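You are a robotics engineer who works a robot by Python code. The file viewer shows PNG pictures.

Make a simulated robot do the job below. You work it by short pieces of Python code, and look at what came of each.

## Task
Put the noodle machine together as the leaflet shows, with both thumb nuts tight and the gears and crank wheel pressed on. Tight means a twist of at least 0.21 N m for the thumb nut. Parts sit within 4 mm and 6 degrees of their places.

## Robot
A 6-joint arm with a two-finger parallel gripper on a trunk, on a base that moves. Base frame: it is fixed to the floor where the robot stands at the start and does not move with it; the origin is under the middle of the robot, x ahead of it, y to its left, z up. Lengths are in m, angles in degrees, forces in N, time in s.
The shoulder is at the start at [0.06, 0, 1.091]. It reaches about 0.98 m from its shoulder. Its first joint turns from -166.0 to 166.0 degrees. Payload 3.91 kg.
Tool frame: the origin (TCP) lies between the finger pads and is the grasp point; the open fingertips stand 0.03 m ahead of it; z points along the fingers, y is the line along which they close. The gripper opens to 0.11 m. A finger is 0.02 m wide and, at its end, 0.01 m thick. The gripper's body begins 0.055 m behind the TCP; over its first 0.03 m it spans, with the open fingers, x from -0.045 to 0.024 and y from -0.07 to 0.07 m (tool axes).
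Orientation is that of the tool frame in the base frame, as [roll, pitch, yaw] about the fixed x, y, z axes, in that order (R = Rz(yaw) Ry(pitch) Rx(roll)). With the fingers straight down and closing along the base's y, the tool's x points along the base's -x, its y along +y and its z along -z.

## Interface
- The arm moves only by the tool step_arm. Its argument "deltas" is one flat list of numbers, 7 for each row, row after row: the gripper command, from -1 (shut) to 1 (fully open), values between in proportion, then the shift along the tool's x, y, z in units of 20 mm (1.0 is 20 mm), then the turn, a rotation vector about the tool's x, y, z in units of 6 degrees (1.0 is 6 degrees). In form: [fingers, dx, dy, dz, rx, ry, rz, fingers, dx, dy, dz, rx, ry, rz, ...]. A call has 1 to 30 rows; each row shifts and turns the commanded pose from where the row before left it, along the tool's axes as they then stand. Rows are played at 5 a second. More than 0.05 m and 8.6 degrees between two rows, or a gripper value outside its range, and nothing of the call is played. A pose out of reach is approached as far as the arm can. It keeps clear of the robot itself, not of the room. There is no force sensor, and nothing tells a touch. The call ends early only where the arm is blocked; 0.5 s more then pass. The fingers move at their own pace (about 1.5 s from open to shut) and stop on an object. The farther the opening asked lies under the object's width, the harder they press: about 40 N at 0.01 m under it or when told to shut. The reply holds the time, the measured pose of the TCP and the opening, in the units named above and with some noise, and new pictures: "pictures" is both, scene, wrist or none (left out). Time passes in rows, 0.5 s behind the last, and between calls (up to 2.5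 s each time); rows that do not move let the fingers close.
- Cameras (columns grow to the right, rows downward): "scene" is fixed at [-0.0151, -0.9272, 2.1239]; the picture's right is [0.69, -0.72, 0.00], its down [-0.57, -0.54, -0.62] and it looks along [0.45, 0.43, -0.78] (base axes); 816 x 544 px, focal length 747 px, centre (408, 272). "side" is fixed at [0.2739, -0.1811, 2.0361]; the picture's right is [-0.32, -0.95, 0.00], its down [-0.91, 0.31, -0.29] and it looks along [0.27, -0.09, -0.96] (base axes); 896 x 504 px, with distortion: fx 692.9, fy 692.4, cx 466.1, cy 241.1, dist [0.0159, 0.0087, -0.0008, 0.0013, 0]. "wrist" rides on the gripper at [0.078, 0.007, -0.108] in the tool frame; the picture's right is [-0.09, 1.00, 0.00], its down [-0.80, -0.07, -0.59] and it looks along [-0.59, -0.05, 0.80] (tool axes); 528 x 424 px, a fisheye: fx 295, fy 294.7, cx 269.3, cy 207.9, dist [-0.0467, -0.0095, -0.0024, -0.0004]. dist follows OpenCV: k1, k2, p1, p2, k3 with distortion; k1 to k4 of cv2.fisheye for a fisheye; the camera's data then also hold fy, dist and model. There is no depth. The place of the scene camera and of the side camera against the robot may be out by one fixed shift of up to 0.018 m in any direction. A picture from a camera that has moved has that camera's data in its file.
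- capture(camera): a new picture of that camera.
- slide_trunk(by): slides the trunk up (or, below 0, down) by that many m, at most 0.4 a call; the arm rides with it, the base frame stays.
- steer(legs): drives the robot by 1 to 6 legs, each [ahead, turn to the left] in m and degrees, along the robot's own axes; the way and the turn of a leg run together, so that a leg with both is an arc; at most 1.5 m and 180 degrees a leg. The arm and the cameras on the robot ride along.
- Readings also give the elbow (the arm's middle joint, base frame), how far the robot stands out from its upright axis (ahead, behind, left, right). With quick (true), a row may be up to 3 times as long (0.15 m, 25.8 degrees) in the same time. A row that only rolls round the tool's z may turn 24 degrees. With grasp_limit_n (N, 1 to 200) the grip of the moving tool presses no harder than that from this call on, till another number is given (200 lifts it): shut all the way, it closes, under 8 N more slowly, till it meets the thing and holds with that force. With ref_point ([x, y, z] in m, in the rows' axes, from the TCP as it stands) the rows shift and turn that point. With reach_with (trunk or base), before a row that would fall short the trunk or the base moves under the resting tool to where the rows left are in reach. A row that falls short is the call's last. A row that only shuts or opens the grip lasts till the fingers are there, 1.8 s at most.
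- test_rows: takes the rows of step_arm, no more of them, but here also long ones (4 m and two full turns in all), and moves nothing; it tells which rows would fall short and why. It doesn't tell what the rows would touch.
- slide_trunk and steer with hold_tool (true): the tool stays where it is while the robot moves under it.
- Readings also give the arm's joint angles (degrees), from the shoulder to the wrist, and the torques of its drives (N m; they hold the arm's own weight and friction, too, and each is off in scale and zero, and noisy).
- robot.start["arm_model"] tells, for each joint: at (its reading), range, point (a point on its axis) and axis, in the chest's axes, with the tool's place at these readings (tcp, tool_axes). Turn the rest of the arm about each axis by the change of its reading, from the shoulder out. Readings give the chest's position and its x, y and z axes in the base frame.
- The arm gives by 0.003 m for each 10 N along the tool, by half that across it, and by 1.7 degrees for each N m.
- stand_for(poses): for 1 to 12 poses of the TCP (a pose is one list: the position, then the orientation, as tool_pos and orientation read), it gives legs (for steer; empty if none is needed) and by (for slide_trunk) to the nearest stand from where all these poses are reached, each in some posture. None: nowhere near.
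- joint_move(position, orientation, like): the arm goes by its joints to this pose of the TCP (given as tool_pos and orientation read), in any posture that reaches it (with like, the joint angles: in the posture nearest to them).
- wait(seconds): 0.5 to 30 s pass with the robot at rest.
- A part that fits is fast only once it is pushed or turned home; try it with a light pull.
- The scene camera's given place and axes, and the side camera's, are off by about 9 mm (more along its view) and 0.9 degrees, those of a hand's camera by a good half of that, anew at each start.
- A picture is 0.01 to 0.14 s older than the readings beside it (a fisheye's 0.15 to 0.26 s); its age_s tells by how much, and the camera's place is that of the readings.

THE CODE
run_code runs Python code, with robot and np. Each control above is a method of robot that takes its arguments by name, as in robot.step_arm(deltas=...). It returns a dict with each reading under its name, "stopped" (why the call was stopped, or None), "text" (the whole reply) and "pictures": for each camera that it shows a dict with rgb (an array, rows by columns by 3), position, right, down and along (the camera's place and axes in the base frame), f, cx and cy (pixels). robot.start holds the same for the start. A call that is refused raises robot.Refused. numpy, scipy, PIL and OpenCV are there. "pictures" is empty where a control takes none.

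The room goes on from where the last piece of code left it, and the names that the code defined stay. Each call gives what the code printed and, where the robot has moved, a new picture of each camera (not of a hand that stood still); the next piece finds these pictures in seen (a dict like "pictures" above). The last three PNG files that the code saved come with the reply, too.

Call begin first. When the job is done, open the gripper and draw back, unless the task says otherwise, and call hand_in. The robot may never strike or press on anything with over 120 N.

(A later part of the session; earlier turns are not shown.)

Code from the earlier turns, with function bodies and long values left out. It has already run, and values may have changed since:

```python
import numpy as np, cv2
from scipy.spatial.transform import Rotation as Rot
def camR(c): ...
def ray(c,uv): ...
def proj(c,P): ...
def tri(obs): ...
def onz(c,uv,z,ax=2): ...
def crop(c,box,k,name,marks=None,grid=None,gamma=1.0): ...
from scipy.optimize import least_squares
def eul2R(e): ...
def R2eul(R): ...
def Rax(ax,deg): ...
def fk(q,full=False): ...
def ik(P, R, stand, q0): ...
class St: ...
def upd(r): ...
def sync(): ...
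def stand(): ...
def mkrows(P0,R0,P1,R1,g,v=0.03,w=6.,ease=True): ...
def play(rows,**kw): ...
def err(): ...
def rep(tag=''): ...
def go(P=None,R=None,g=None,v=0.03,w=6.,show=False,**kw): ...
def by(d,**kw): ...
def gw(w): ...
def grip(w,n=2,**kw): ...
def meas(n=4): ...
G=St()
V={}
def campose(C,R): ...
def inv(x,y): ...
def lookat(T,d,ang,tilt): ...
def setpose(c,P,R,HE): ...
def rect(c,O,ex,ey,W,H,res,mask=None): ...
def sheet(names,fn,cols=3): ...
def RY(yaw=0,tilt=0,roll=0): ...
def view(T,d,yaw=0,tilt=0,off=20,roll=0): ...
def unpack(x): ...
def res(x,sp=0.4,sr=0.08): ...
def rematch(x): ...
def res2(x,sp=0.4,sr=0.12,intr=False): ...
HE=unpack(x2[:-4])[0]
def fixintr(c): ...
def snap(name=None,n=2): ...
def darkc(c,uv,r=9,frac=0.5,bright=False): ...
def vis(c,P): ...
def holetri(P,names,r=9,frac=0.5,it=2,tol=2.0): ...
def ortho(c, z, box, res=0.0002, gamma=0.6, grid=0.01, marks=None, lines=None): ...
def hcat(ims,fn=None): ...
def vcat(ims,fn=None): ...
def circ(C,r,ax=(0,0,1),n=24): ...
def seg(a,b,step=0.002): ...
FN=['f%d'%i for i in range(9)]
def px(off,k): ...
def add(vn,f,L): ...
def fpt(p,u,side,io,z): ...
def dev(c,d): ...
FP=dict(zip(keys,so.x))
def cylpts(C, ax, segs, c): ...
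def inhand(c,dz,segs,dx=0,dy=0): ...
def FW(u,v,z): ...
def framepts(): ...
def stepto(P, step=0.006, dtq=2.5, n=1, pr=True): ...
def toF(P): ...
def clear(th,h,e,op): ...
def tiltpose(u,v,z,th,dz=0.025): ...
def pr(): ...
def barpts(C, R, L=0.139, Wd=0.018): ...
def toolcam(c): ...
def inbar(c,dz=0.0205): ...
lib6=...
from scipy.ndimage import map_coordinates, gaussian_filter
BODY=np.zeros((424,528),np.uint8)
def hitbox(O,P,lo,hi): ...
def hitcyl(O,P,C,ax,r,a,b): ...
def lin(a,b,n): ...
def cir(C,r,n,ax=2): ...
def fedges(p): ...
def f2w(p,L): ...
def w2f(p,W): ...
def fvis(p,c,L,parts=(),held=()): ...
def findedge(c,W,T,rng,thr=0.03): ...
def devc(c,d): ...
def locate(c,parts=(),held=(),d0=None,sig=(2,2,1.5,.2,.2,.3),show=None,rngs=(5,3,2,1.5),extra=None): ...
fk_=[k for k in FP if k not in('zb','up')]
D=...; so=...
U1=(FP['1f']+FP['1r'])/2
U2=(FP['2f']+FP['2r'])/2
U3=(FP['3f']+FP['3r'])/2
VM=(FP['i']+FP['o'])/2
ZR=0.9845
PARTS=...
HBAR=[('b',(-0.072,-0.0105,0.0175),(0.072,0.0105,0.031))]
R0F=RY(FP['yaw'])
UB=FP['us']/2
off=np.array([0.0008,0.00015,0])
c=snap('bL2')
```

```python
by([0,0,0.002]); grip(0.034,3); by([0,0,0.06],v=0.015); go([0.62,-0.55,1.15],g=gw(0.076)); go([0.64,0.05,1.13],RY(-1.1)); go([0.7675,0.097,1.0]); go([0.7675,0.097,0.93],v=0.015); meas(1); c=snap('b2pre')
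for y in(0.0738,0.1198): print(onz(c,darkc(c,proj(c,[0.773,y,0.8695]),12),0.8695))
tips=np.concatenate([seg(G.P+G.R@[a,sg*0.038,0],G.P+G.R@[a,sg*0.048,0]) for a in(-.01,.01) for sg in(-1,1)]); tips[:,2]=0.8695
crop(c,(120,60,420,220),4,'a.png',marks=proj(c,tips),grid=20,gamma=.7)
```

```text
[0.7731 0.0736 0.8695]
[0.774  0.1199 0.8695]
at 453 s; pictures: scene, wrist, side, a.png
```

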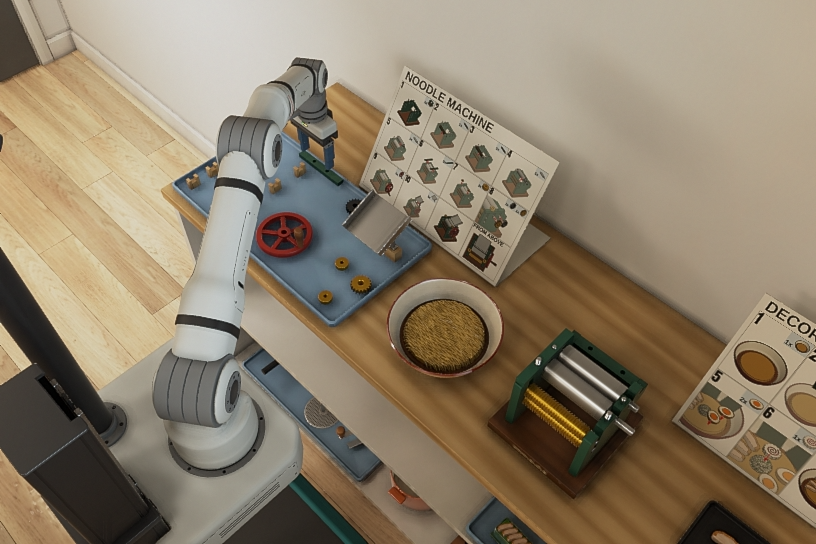

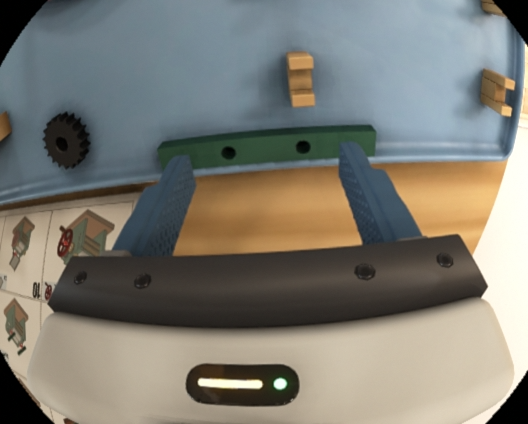

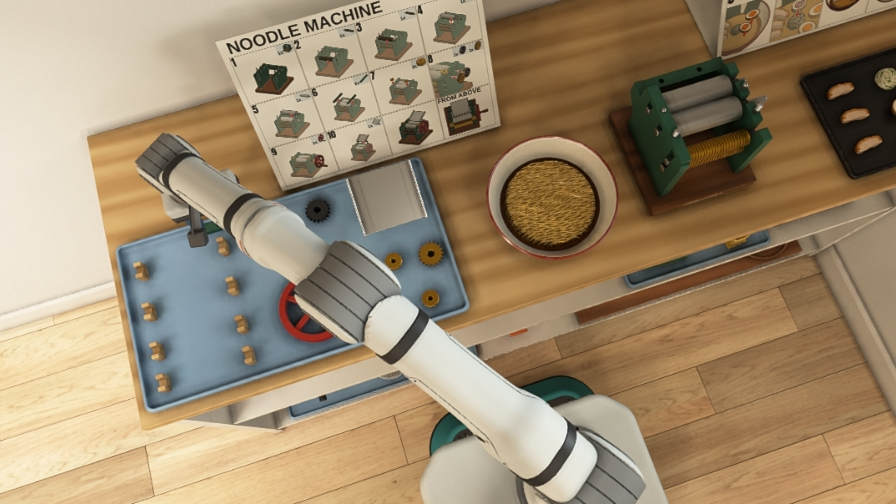

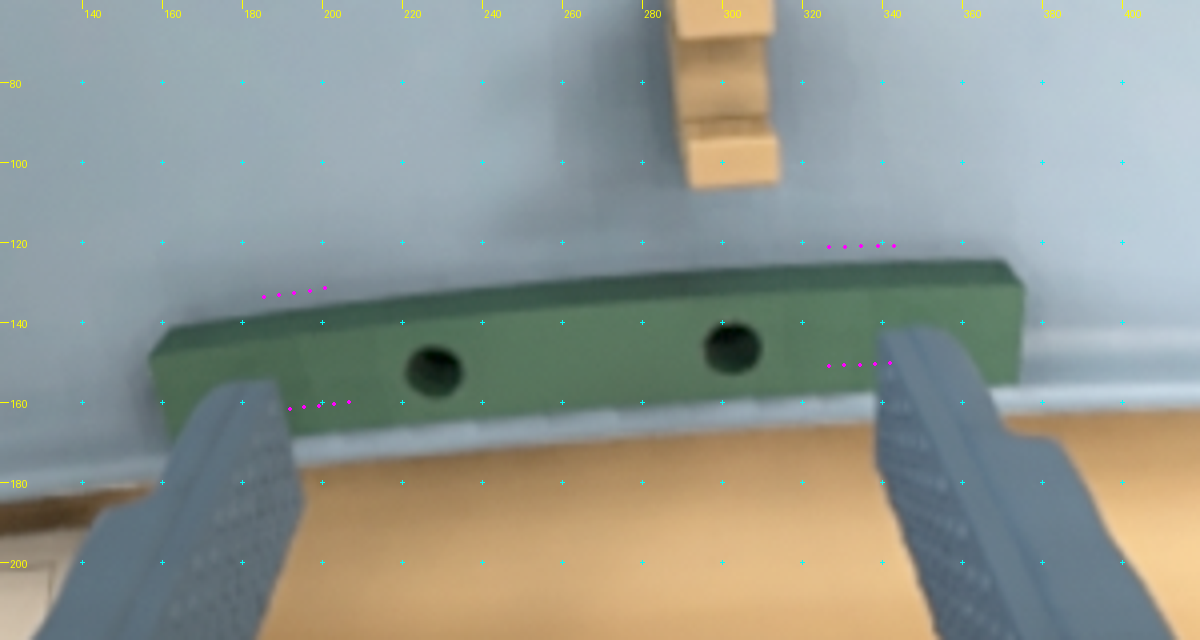

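```python
go([0.7685,0.097,0.904],v=0.008)
stepto([0.7685,0.097,0.895],0.001,dtq=3.2)
c0=snap('b2d0')
go(G.P+[-0.008,0,0],v=0.002); meas(1); pr(); c=snap('b2d1')
for cc in(c0,c):
    print([onz(cc,darkc(cc,proj(cc,[0.773-(0.004 if cc is c else 0),y,0.8695]),14),0.8695) for y in(0.0738,0.1198)])
vcat([crop(cc,(120,90,420,220),4,None,grid=20,gamma=.7) for cc in(c0,c)],'a.png')
```

```text
[0.7685 0.097  0.903 ] e [-2.6  0.5 -0.7] a [ 0.  -0.  -0.3] tq [  1.77 -24.8   -8.17   0.09   0.21   0.01] w 0.0756
[0.7685 0.097  0.902 ] e [-2.1  0.6 -0. ] a [ 0.  -0.  -0.3] tq [  1.74 -25.12  -8.28   0.19   0.15   0.05] w 0.0756
[0.7685 0.097  0.901 ] e [-4.1 -0.4  0.4] a [ 0.  -0.  -0.3] tq [  1.4  -24.76  -8.54   0.17   0.2    0.02] w 0.0756
[0.7685 0.097  0.9   ] e [-4.  -0.3  0.9] a [-0.  -0.1 -0.3] tq [  1.61 -23.53  -7.83   0.09   0.21   0.02] w 0.0755
[0.7685 0.097  0.899 ] e [-4.  -0.3  1.9] a [-0.  -0.1 -0.3] tq [  1.63 -22.96  -7.25   0.14   0.11   0.03] w 0.0755
[0.7685 0.097  0.898 ] e [-4.  -0.3  2.9] a [-0.  -0.1 -0.3] tq [  1.53 -21.77  -6.69   0.13   0.09   0.07] w 0.0755
contact
[0.7605 0.097  0.898 ] e [-1.2  0.8  2.3] a [-0.  -0.3 -0.1] tq [  0.94 -21.18  -5.71   0.53   0.61   0.01] w 0.0755
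[array([0.7721, 0.0746, 0.8695]), array([0.773 , 0.12  , 0.8695])]
[array([0.7668, 0.0743, 0.8695]), array([0.7681, 0.1196, 0.8695])]
at 463 s; pictures: scene, wrist, side, a.png
```

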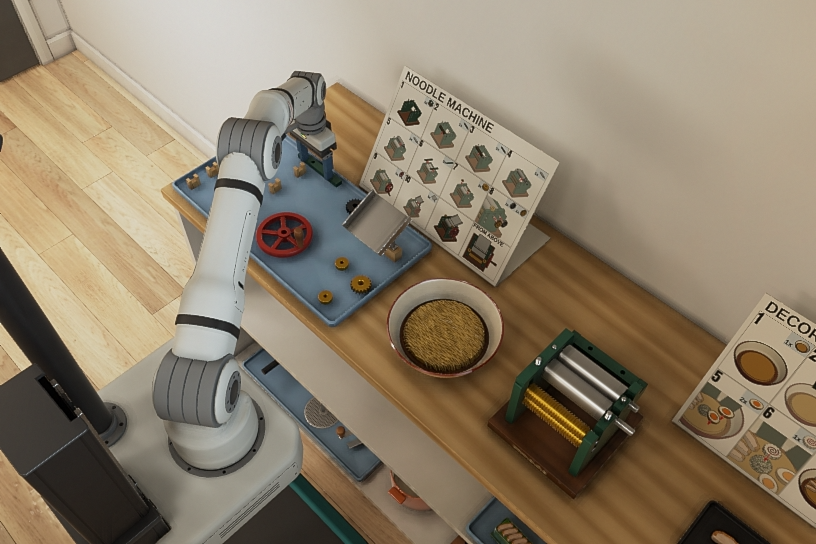

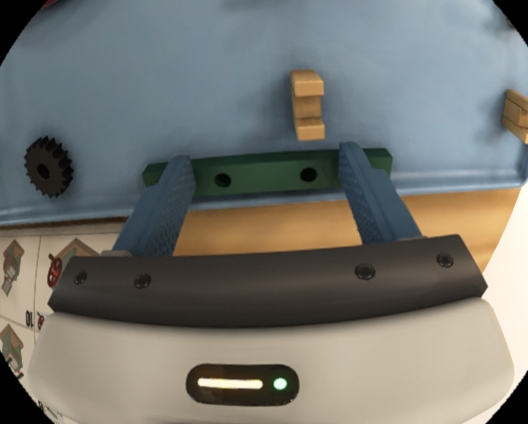

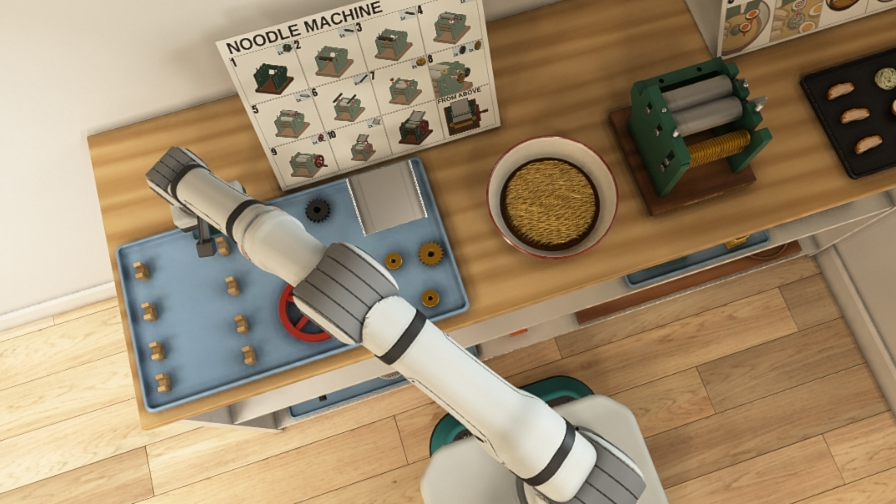

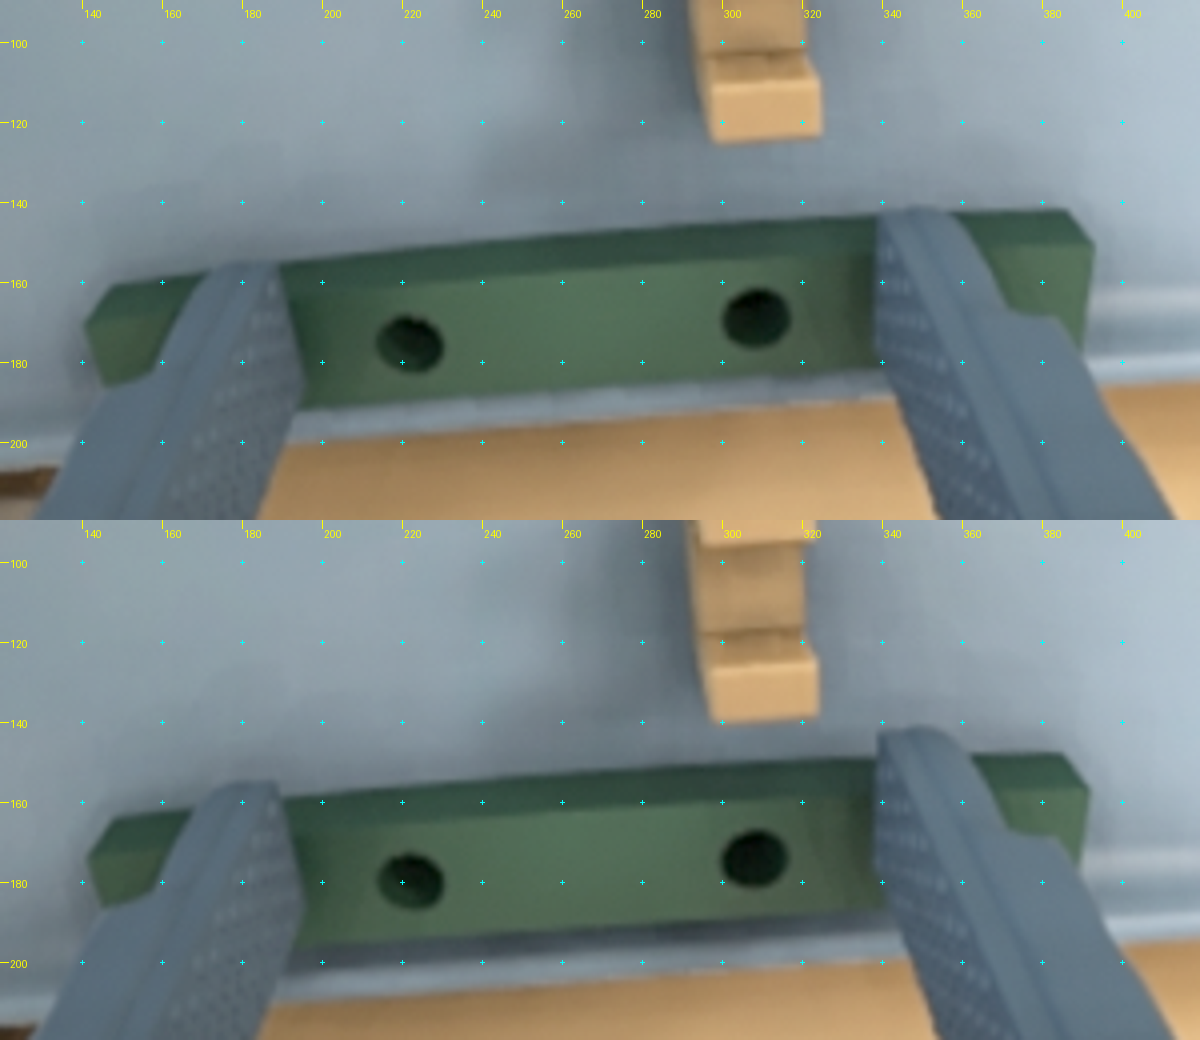

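```python
go([0.7605,0.097,0.905],v=0.003); go([0.769,0.097,0.905],v=0.004); go([0.769,0.097,0.8975],v=0.002); pr()
go([0.753,0.097,0.8975],v=0.002); pr(); go([0.753,0.097,0.93],v=0.005); meas(1); c=snap('b2d2')
hs=[onz(c,darkc(c,proj(c,[0.757,y,0.8695]),14),0.8695) for y in(0.0738,0.1198)]; print(hs)
crop(c,(120,60,420,220),4,'a.png',grid=20,gamma=.7)
```

```text
[0.769  0.097  0.8975] e [-3.1  1.   2.1] a [-0.  -0.1 -0.2] tq [  1.77 -21.05  -6.26   0.11  -0.06   0.09] w 0.0758
[0.753  0.097  0.8975] e [-1.9 -0.1  2.7] a [-0.1 -0.2 -0.3] tq [  0.32 -21.02  -5.19   0.51   0.48   0.08] w 0.0758
[array([0.7527, 0.0727, 0.8695]), array([0.754 , 0.1189, 0.8695])]
at 472 s; pictures: scene, wrist, side, a.png
```

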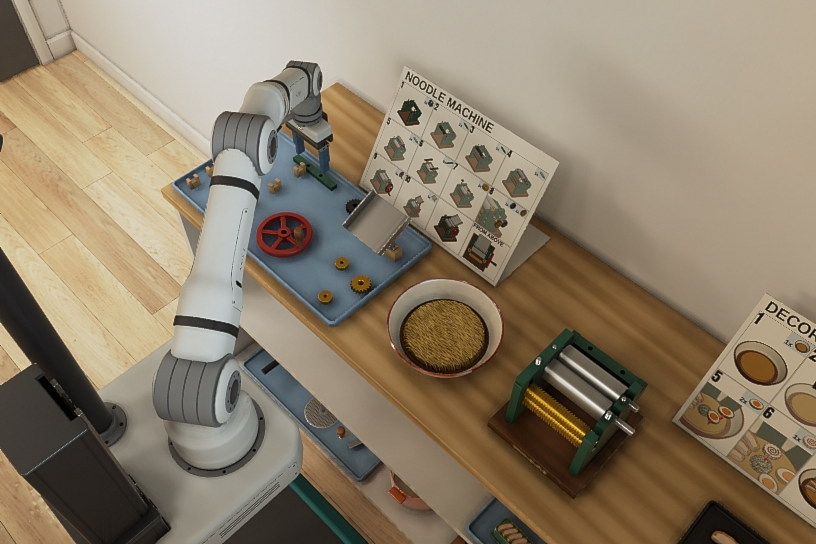

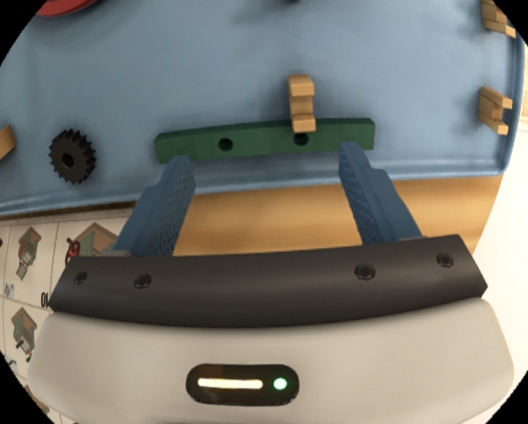

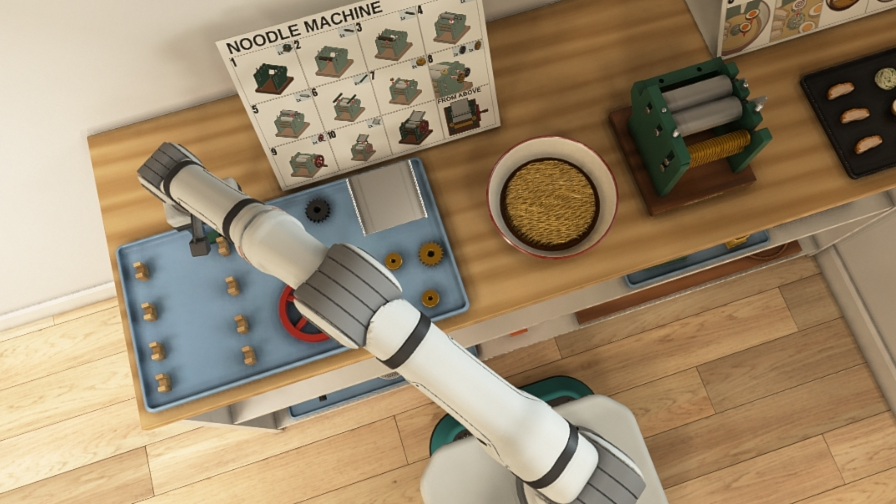

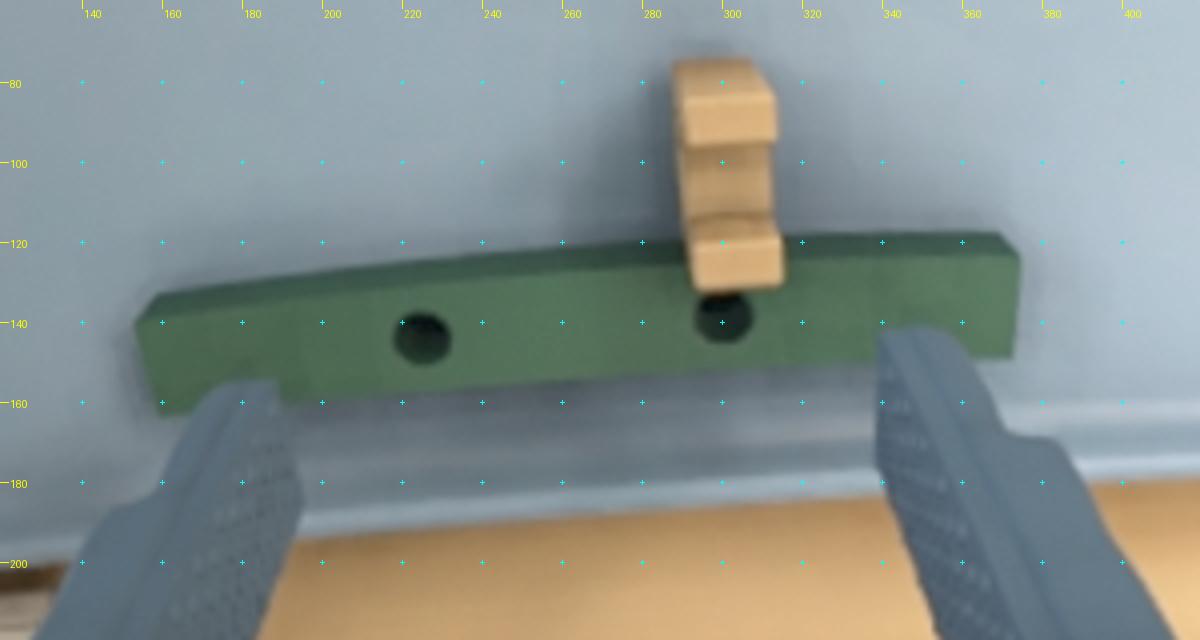

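```python
go([0.7534,0.0958,0.97],g=gw(0.028)); go(R=RY(90-1.6),w=8); go([0.7534,0.0958,0.93],v=0.012); meas(1); c=snap('b2pre2')
hs=[onz(c,darkc(c,proj(c,[0.7534,y,0.8695]),12),0.8695) for y in(0.0727,0.1189)]; print(hs)
C=(hs[0]+hs[1])/2; yaw=np.degrees(np.arctan2(hs[1][1]-hs[0][1],hs[1][0]-hs[0][0])); print(C,yaw)
assert np.linalg.norm(C[:2]-[0.7534,0.0958])<0.003
go([C[0],C[1],0.90],RY(yaw),v=0.008); stepto([C[0],C[1],0.891],0.003,dtq=1.5)
grip(0.0,3); meas(1); pr(); snap('b2g'); print(inbar(V['b2g'],0.019))
by([0.001,0,0.035],v=0.006); by([0,0,0.06]); meas(1); pr(); c=snap('b2up')
ct=toolcam(c); crop(c,(190,0,350,260),4,'a.png',marks=proj(ct,barpts([0,0,0.019],(np.array([1.,0,0]),np.array([0,1.,0])))),grid=20,gamma=.7)
```

```text
[array([0.7519, 0.0723, 0.8695]), array([0.7531, 0.1187, 0.8695])]
[0.7525 0.0955 0.8695] 88.52894035519628
[0.7525 0.0955 0.897 ] e [-2.3 -0.1  0.2] a [-0.1  0.2  0.2] tq [  1.66 -24.66  -8.1    0.1    0.16   0.04] w 0.0286
[0.7525 0.0955 0.894 ] e [-2.9  1.6 -0.8] a [-0.1  0.2  0.2] tq [  1.37 -24.85  -8.05   0.11   0.2    0.03] w 0.0286
[0.7525 0.0955 0.891 ] e [-1.   1.1 -1.5] a [-0.1  0.2  0.2] tq [  1.85 -24.92  -8.19   0.13   0.21   0.  ] w 0.0286
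[0.7525 0.0955 0.891 ] e [-2.4 -0.5 -0.8] a [-0.1  0.2  0.2] tq [  1.96 -24.22  -7.43   0.53  -0.25  -0.07] w 0.0176
[array([0.0244, 0.0007, 0.019 ]), array([-0.0211,  0.0008,  0.019 ])]
[0.7535 0.0955 0.986 ] e [-2.4  0.1 -1.2] a [-0.1  0.3  0.2] tq [  1.57 -25.16  -9.92   0.1    0.28  -0.01] w 0.0176
at 490 s; pictures: scene, wrist, side, a.png
```

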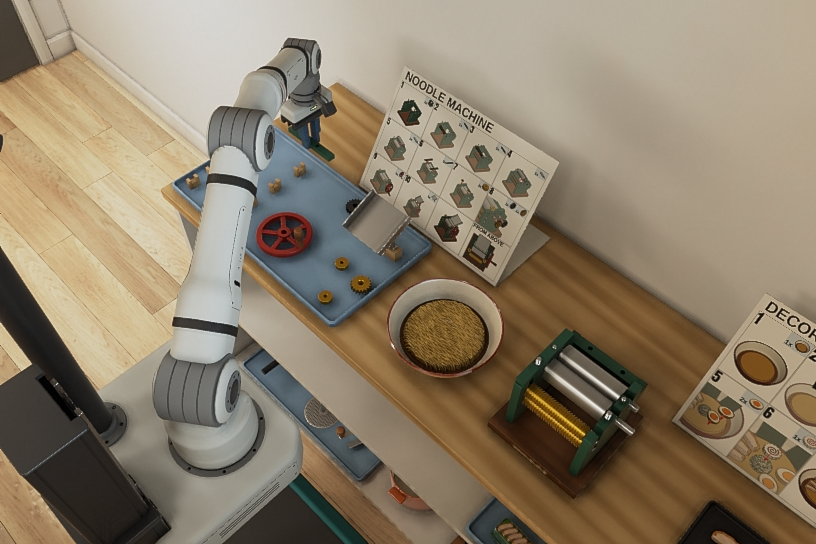

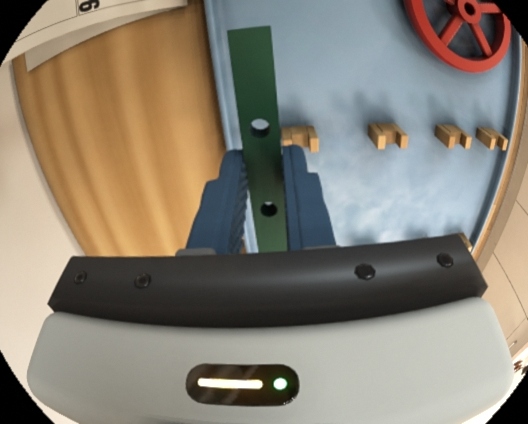

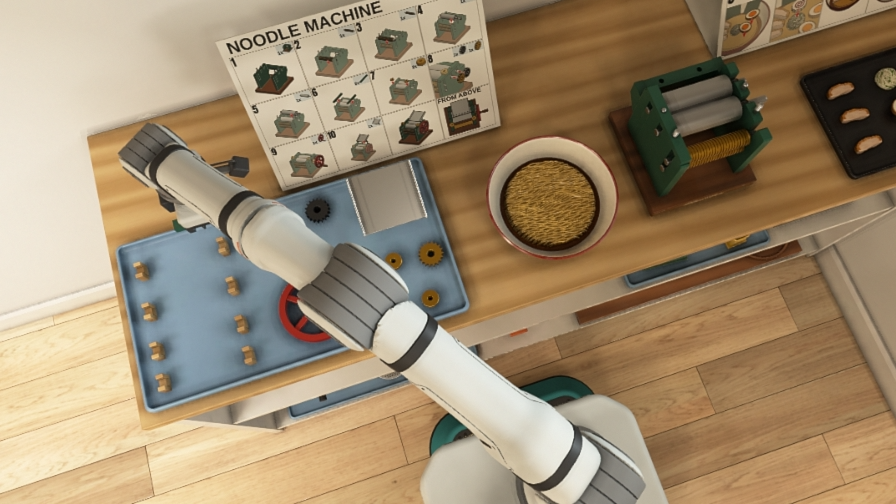

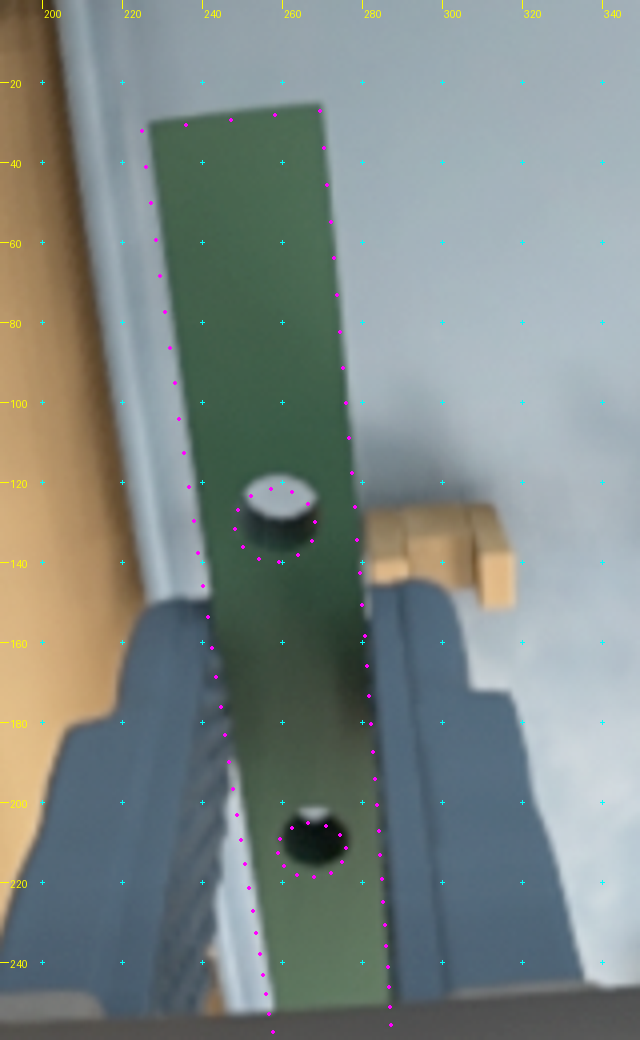

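```python
PARTS.append(('b',(UB-0.071,VM-0.010,1.009),(UB+0.071,VM+0.010,1.022)))
HBAR=[('b',(-0.072,-0.0105,0.019),(0.072,0.0105,0.033))]
go([0.68,0.05,1.13]); go([0.6,-0.3,1.15],RY(45),w=8); go(FW(UB,-VM,1.14),R0F,w=8); go(FW(UB,-VM+0.03,1.078),v=0.015); meas(1); c=snap('bR0')
d0=locate(c,PARTS,HBAR)
go(FW(UB,-VM,1.075),v=0.008); meas(1); c=snap('bR1')
d=locate(c,PARTS,HBAR,show=('b.png',(150,0,480,260),4))
```

```text
locate: true-cmd [-0.74  0.4  -0.41  0.03  0.05 -0.05] sd [0.15 0.27 0.26 0.16 0.07 0.05] n 156 mad 0.18
locate: true-cmd [-0.12  0.7  -0.94 -0.06  0.09  0.01] sd [0.22 0.38 0.38 0.19 0.08 0.07] n 118 mad 0.16
at 505 s; pictures: scene, wrist, side, b.png
```

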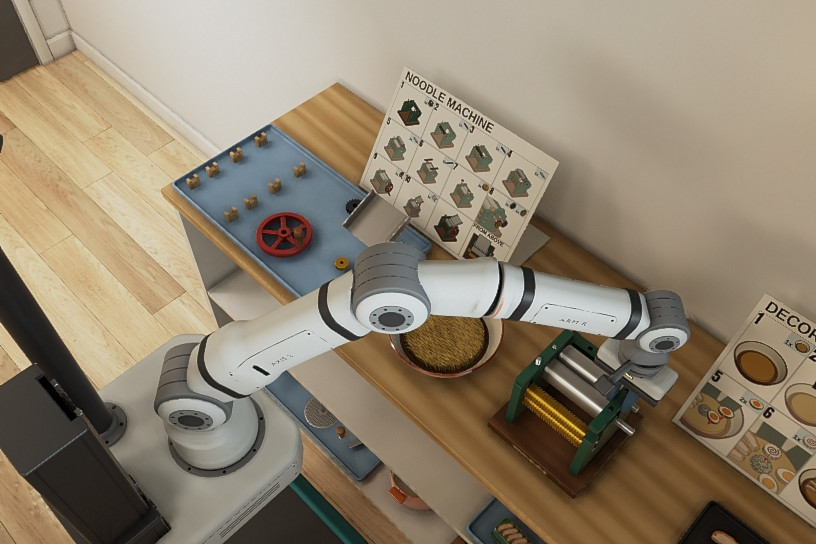

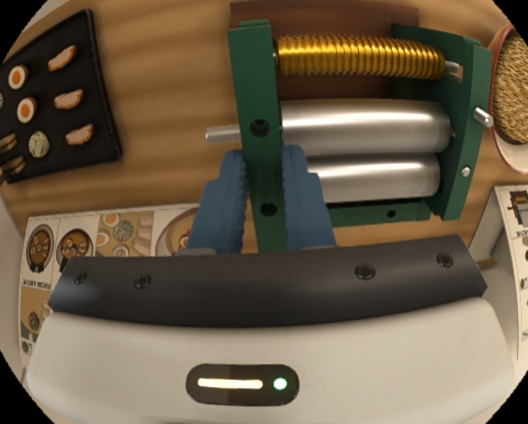

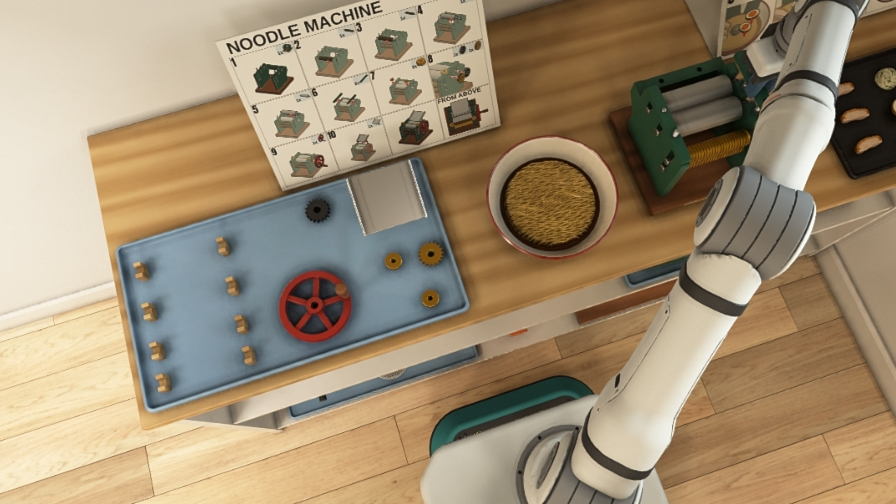

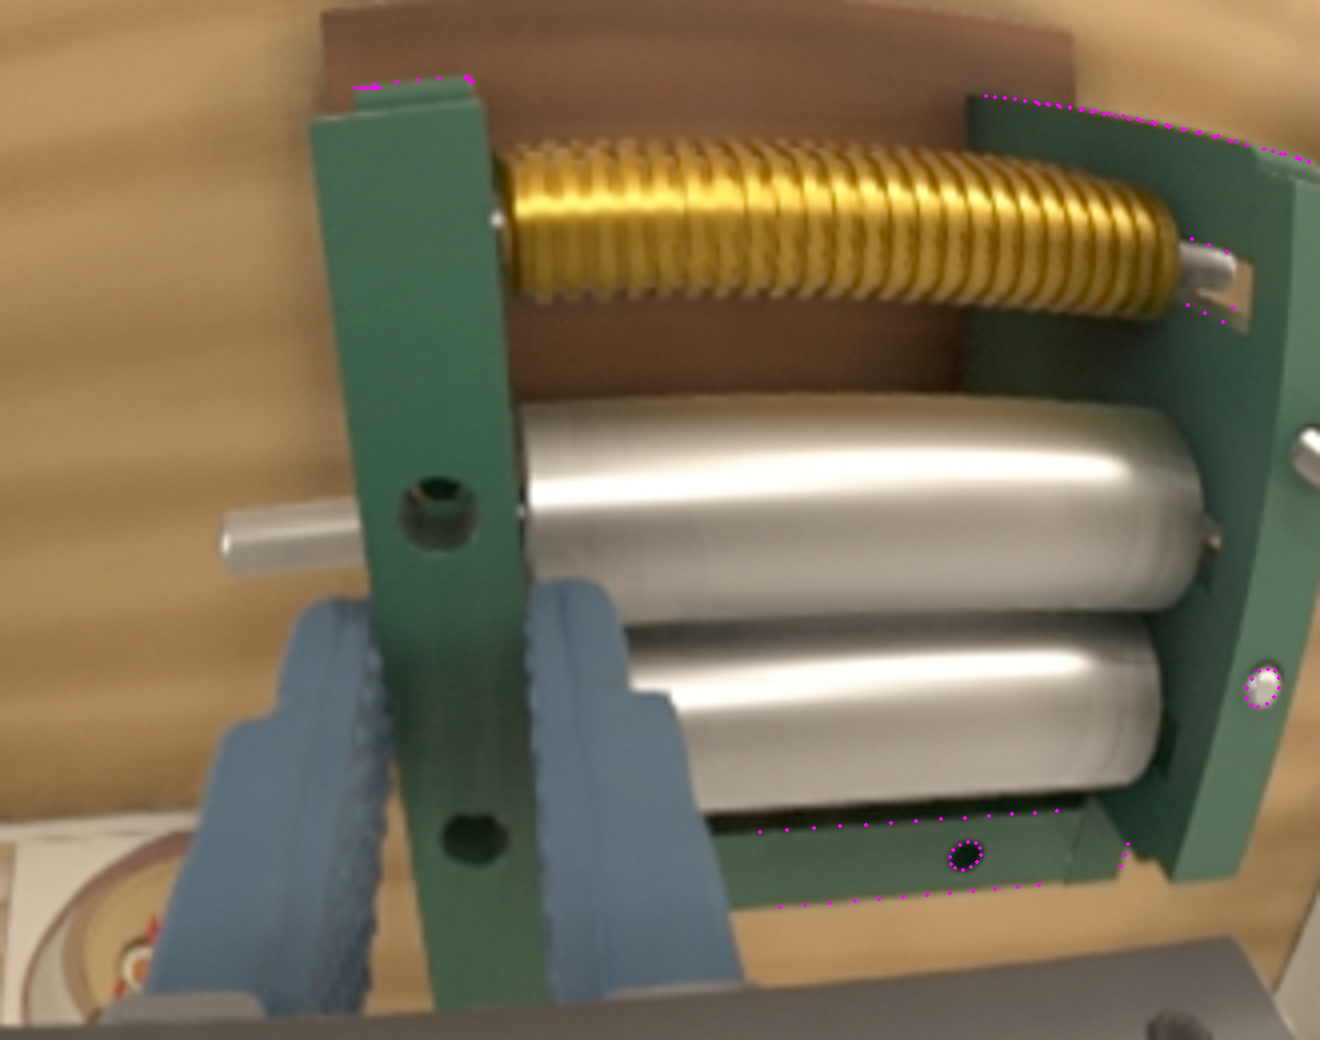

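```python
off=np.array([0.00105,-0.00115,0])
go(FW(UB,-VM,1.072)+off,v=0.002)
ok=stepto(FW(UB,-VM,1.036)+off,0.002,dtq=2.5)
c=snap('bR2'); d=locate(c,PARTS,HBAR,show=('b.png',(150,0,410,260),3))
```

```text
[ 0.6326 -0.7891  1.07  ] e [-2.   0.6 -1. ] a [0.1 0.1 0. ] tq [  1.81 -22.39  -9.18   0.     0.09   0.03] w 0.0176
[ 0.6326 -0.7891  1.068 ] e [-1.2 -0.1 -0.8] a [ 0.1 -0.   0.1] tq [  1.69 -23.49  -9.52   0.07   0.19   0.01] w 0.0176
[ 0.6326 -0.7891  1.066 ] e [-1.1  0.3 -0.4] a [ 0.1 -0.   0. ] tq [  1.87 -23.5   -9.95  -0.02   0.08   0.01] w 0.0176
[ 0.6326 -0.7891  1.064 ] e [-1.5  0.1 -0.3] a [ 0.1 -0.   0.1] tq [  1.49 -22.82  -9.66   0.15   0.22   0.02] w 0.0176
[ 0.6326 -0.7891  1.062 ] e [-2.1  1.  -1.4] a [ 0.1 -0.   0.1] tq [  1.65 -23.39  -9.64   0.1    0.2    0.01] w 0.0176
[ 0.6326 -0.7891  1.06  ] e [-1.5 -0.  -0.9] a [ 0.1 -0.   0.1] tq [  1.57 -23.55  -9.61   0.13   0.18   0.04] w 0.0176
[ 0.6326 -0.7891  1.058 ] e [-1.6  0.3 -1.1] a [ 0.1 -0.   0.1] tq [  1.53 -23.37  -9.66   0.1    0.15   0.04] w 0.0176
[ 0.6326 -0.7891  1.056 ] e [-1.9  0.2 -1. ] a [ 0.1 -0.   0.1] tq [  1.82 -22.75  -9.54   0.04   0.06   0.05] w 0.0176
[ 0.6326 -0.7891  1.054 ] e [-1.4  0.2 -1.8] a [ 0.1 -0.   0. ] tq [  2.06 -23.88  -9.87  -0.05  -0.05   0.01] w 0.0176
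[ 0.6326 -0.7891  1.052 ] e [-1.1  0.5 -0.7] a [ 0.1 -0.   0. ] tq [  1.9  -23.3   -9.45  -0.03   0.04  -0.01] w 0.0176
[ 0.6326 -0.7891  1.05  ] e [-1.9  0.2  0.9] a [ 0.1 -0.   0. ] tq [  1.85 -23.26  -9.71   0.03   0.08  -0.02] w 0.0176
[ 0.6326 -0.7891  1.048 ] e [-1.6  0.2 -0.9] a [ 0.1 -0.   0. ] tq [  2.14 -23.46  -9.74  -0.04   0.14   0.03] w 0.0176
[ 0.6326 -0.7891  1.046 ] e [-3.   0.8 -1.1] a [ 0.1 -0.   0. ] tq [  1.58 -23.41  -9.76   0.05   0.12   0.01] w 0.0176
[ 0.6326 -0.7891  1.044 ] e [-1.7 -0.1 -0.8] a [ 0.1 -0.   0. ] tq [  1.9  -23.34  -9.61  -0.02   0.06  -0.01] w 0.0176
[ 0.6326 -0.7891  1.042 ] e [-1.5  1.1  0.1] a [ 0.1 -0.   0.1] tq [  2.06 -21.82  -8.33   0.28  -0.15  -0.05] w 0.0176
[ 0.6326 -0.7891  1.04  ] e [-1.5  1.2  2.1] a [ 0.1 -0.   0.1] tq [  1.83 -20.03  -6.57   0.56  -0.38  -0.06] w 0.0176
contact
locate: true-cmd [-0.69  0.07  1.9   0.2   0.04  0.01] sd [0.13 0.13 0.27 0.14 0.08 0.07] n 114 mad 0.2
at 522 s; pictures: scene, wrist, side, b.png
```

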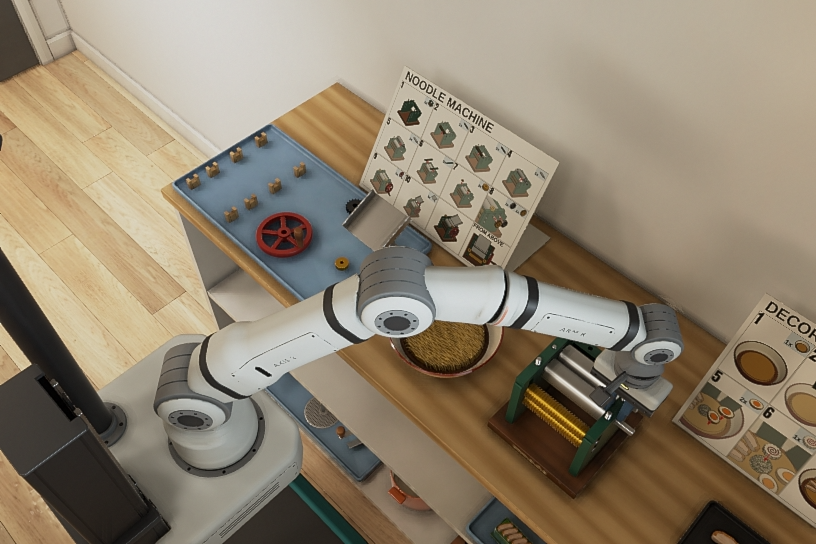

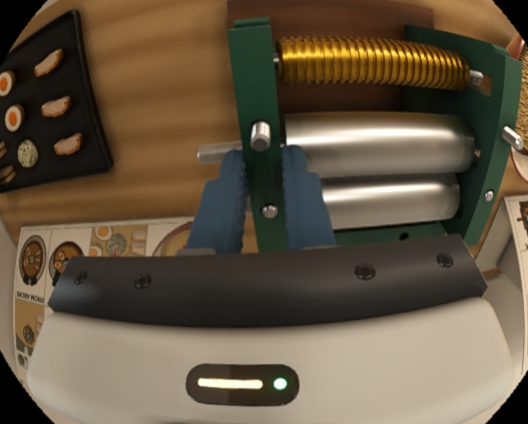

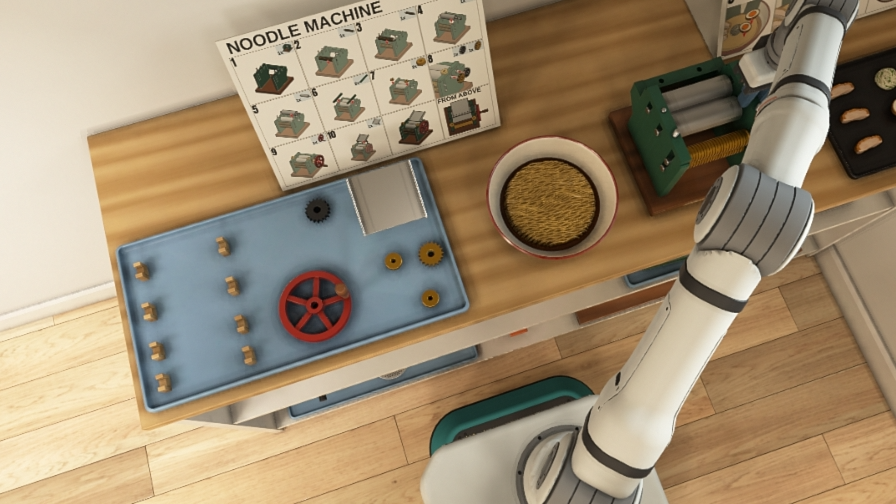

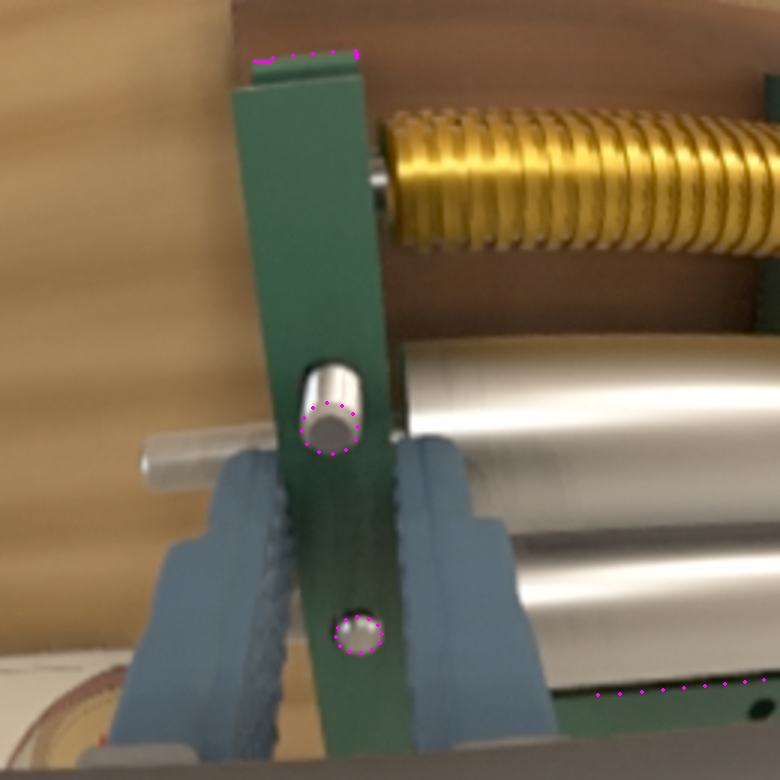

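```python
by([0,0,0.002]); grip(0.034,3); by([0,0,0.07],v=0.015); go([0.58,-0.6,1.15],g=1.0)
PARTS.append(('b',(UB-0.071,-VM-0.010,1.009),(UB+0.071,-VM+0.010,1.022)))
go([0.56,-0.19,1.10],RY(0))
hv=[('h0',[0.57,-0.18,1.04],RY(0,5)),('h1',[0.68,-0.18,1.07],RY(0,0)),('h2',[0.68,-0.22,1.07],RY(90,15)),('h3',[0.68,-0.30,1.0],RY(90,35)),('h4',[0.68,-0.14,1.07],RY(-90,15)),('h5',[0.68,-0.06,1.0],RY(-90,35))]
for nm,P,R in hv:
    print(nm,ik(P,R,stand(),[0,30,0,90,0,60,-90 if nm in('h2','h3') else 90 if nm in ('h4','h5') else 0]))
for nm,P,R in hv:
    if nm=='h4': go([0.68,-0.25,1.10]); go([0.68,-0.18,1.10],RY(0),w=8)
    if nm in('h3','h5'): go([P[0],P[1],1.07],R)
    go(P,R,w=8); meas(1); snap(nm)
go([0.66,-0.06,1.10]); go([0.56,-0.15,1.10],RY(0),w=8)
sheet([h[0] for h in hv],'a.png')
```

```text
h0 (array([-18.4484,  10.5757,   0.    , 123.9498,  -2.3276,  40.7371,  19.3444]), np.float64(9.773177461137684e-14))
h1 (array([-14.2078,  23.2178,   0.    ,  99.4991,  -0.0072,  57.2883,  13.4072]), np.float64(1.539510918237362e-13))
h2 (array([ -4.0001,  21.9839,   0.    , 102.657 ,  18.1807,  55.8845, -97.129 ]), np.float64(2.190842285628546e-12))
h3 (array([  12.0172,   31.5934,    0.    ,  105.1245,   40.5162,   59.4024, -129.0374]), np.float64(1.0506763662906307e-12))
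h4 (array([-23.6271,  27.3851,   0.    ,  93.9696, -15.2219,  65.3678, 120.0121]), np.float64(3.1653858659482255e-13))
h5 (array([-35.9605,  43.3964,   0.    ,  82.6612, -28.7042,  77.5803, 137.4053]), np.float64(4.715673874398141e-12))
at 562 s; pictures: scene, wrist, side, a.png
```

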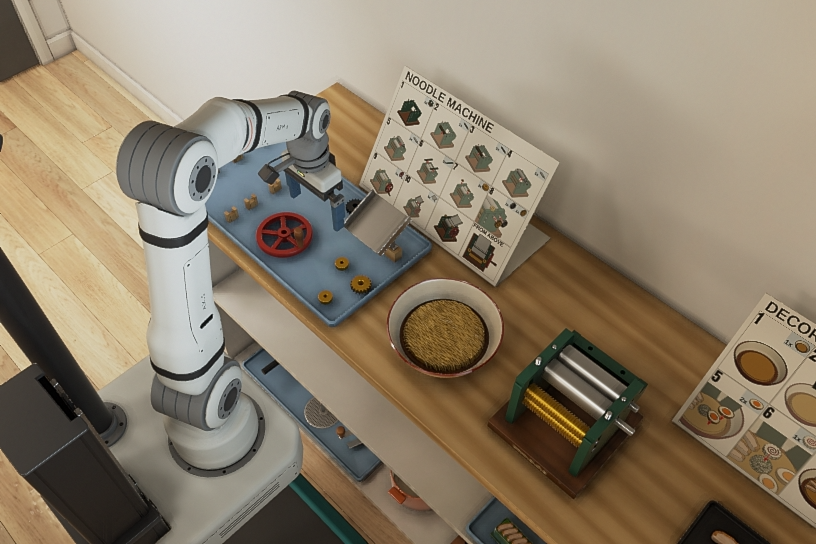

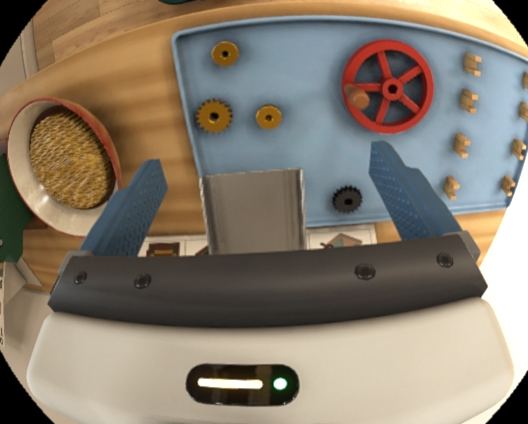

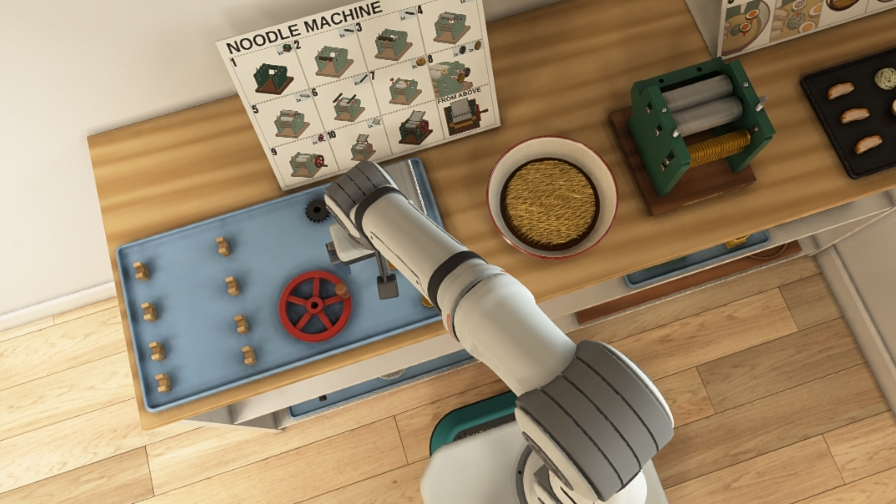

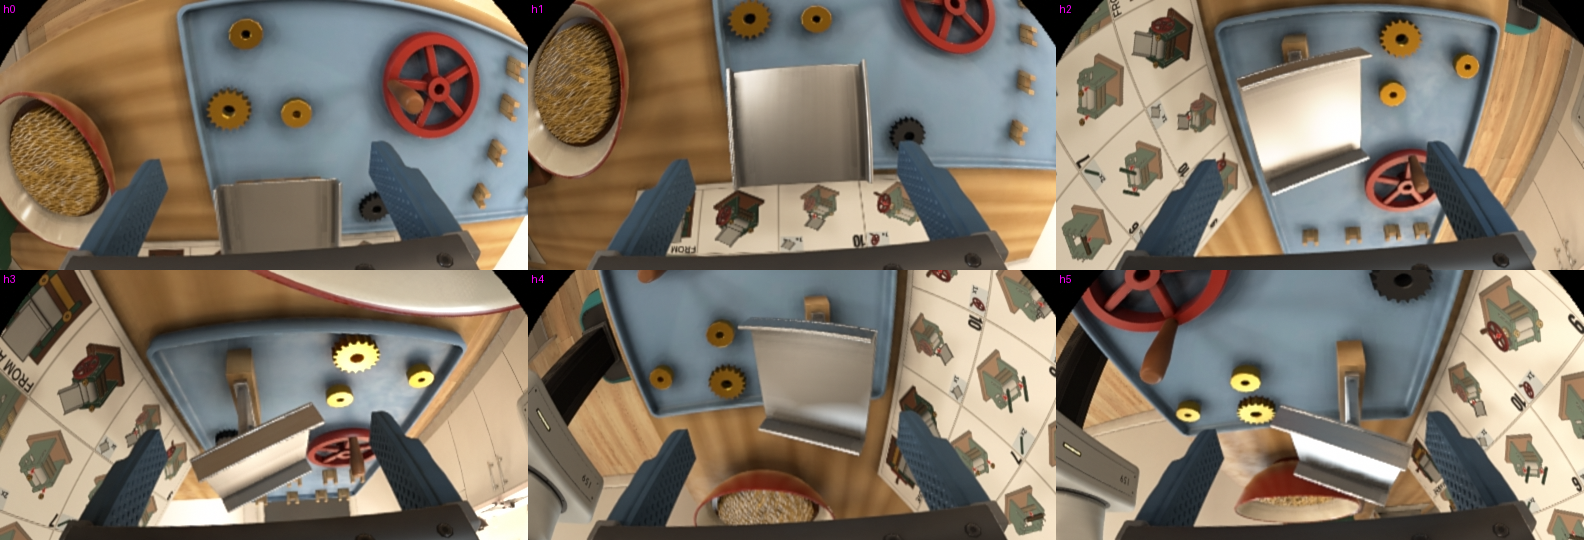

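```python
hcat([crop(V['h3'],(180,70,340,250),5,None,grid=10,gamma=.8),crop(V['h5'],(200,60,370,240),5,None,grid=10,gamma=.8)],'a.png')
hcat([crop(V['h2'],(170,30,330,205),5,None,grid=10,gamma=.8),crop(V['h4'],(200,20,360,195),5,None,grid=10,gamma=.8)],'b.png')
```

```text
at 562 s; pictures: a.png, b.png
```

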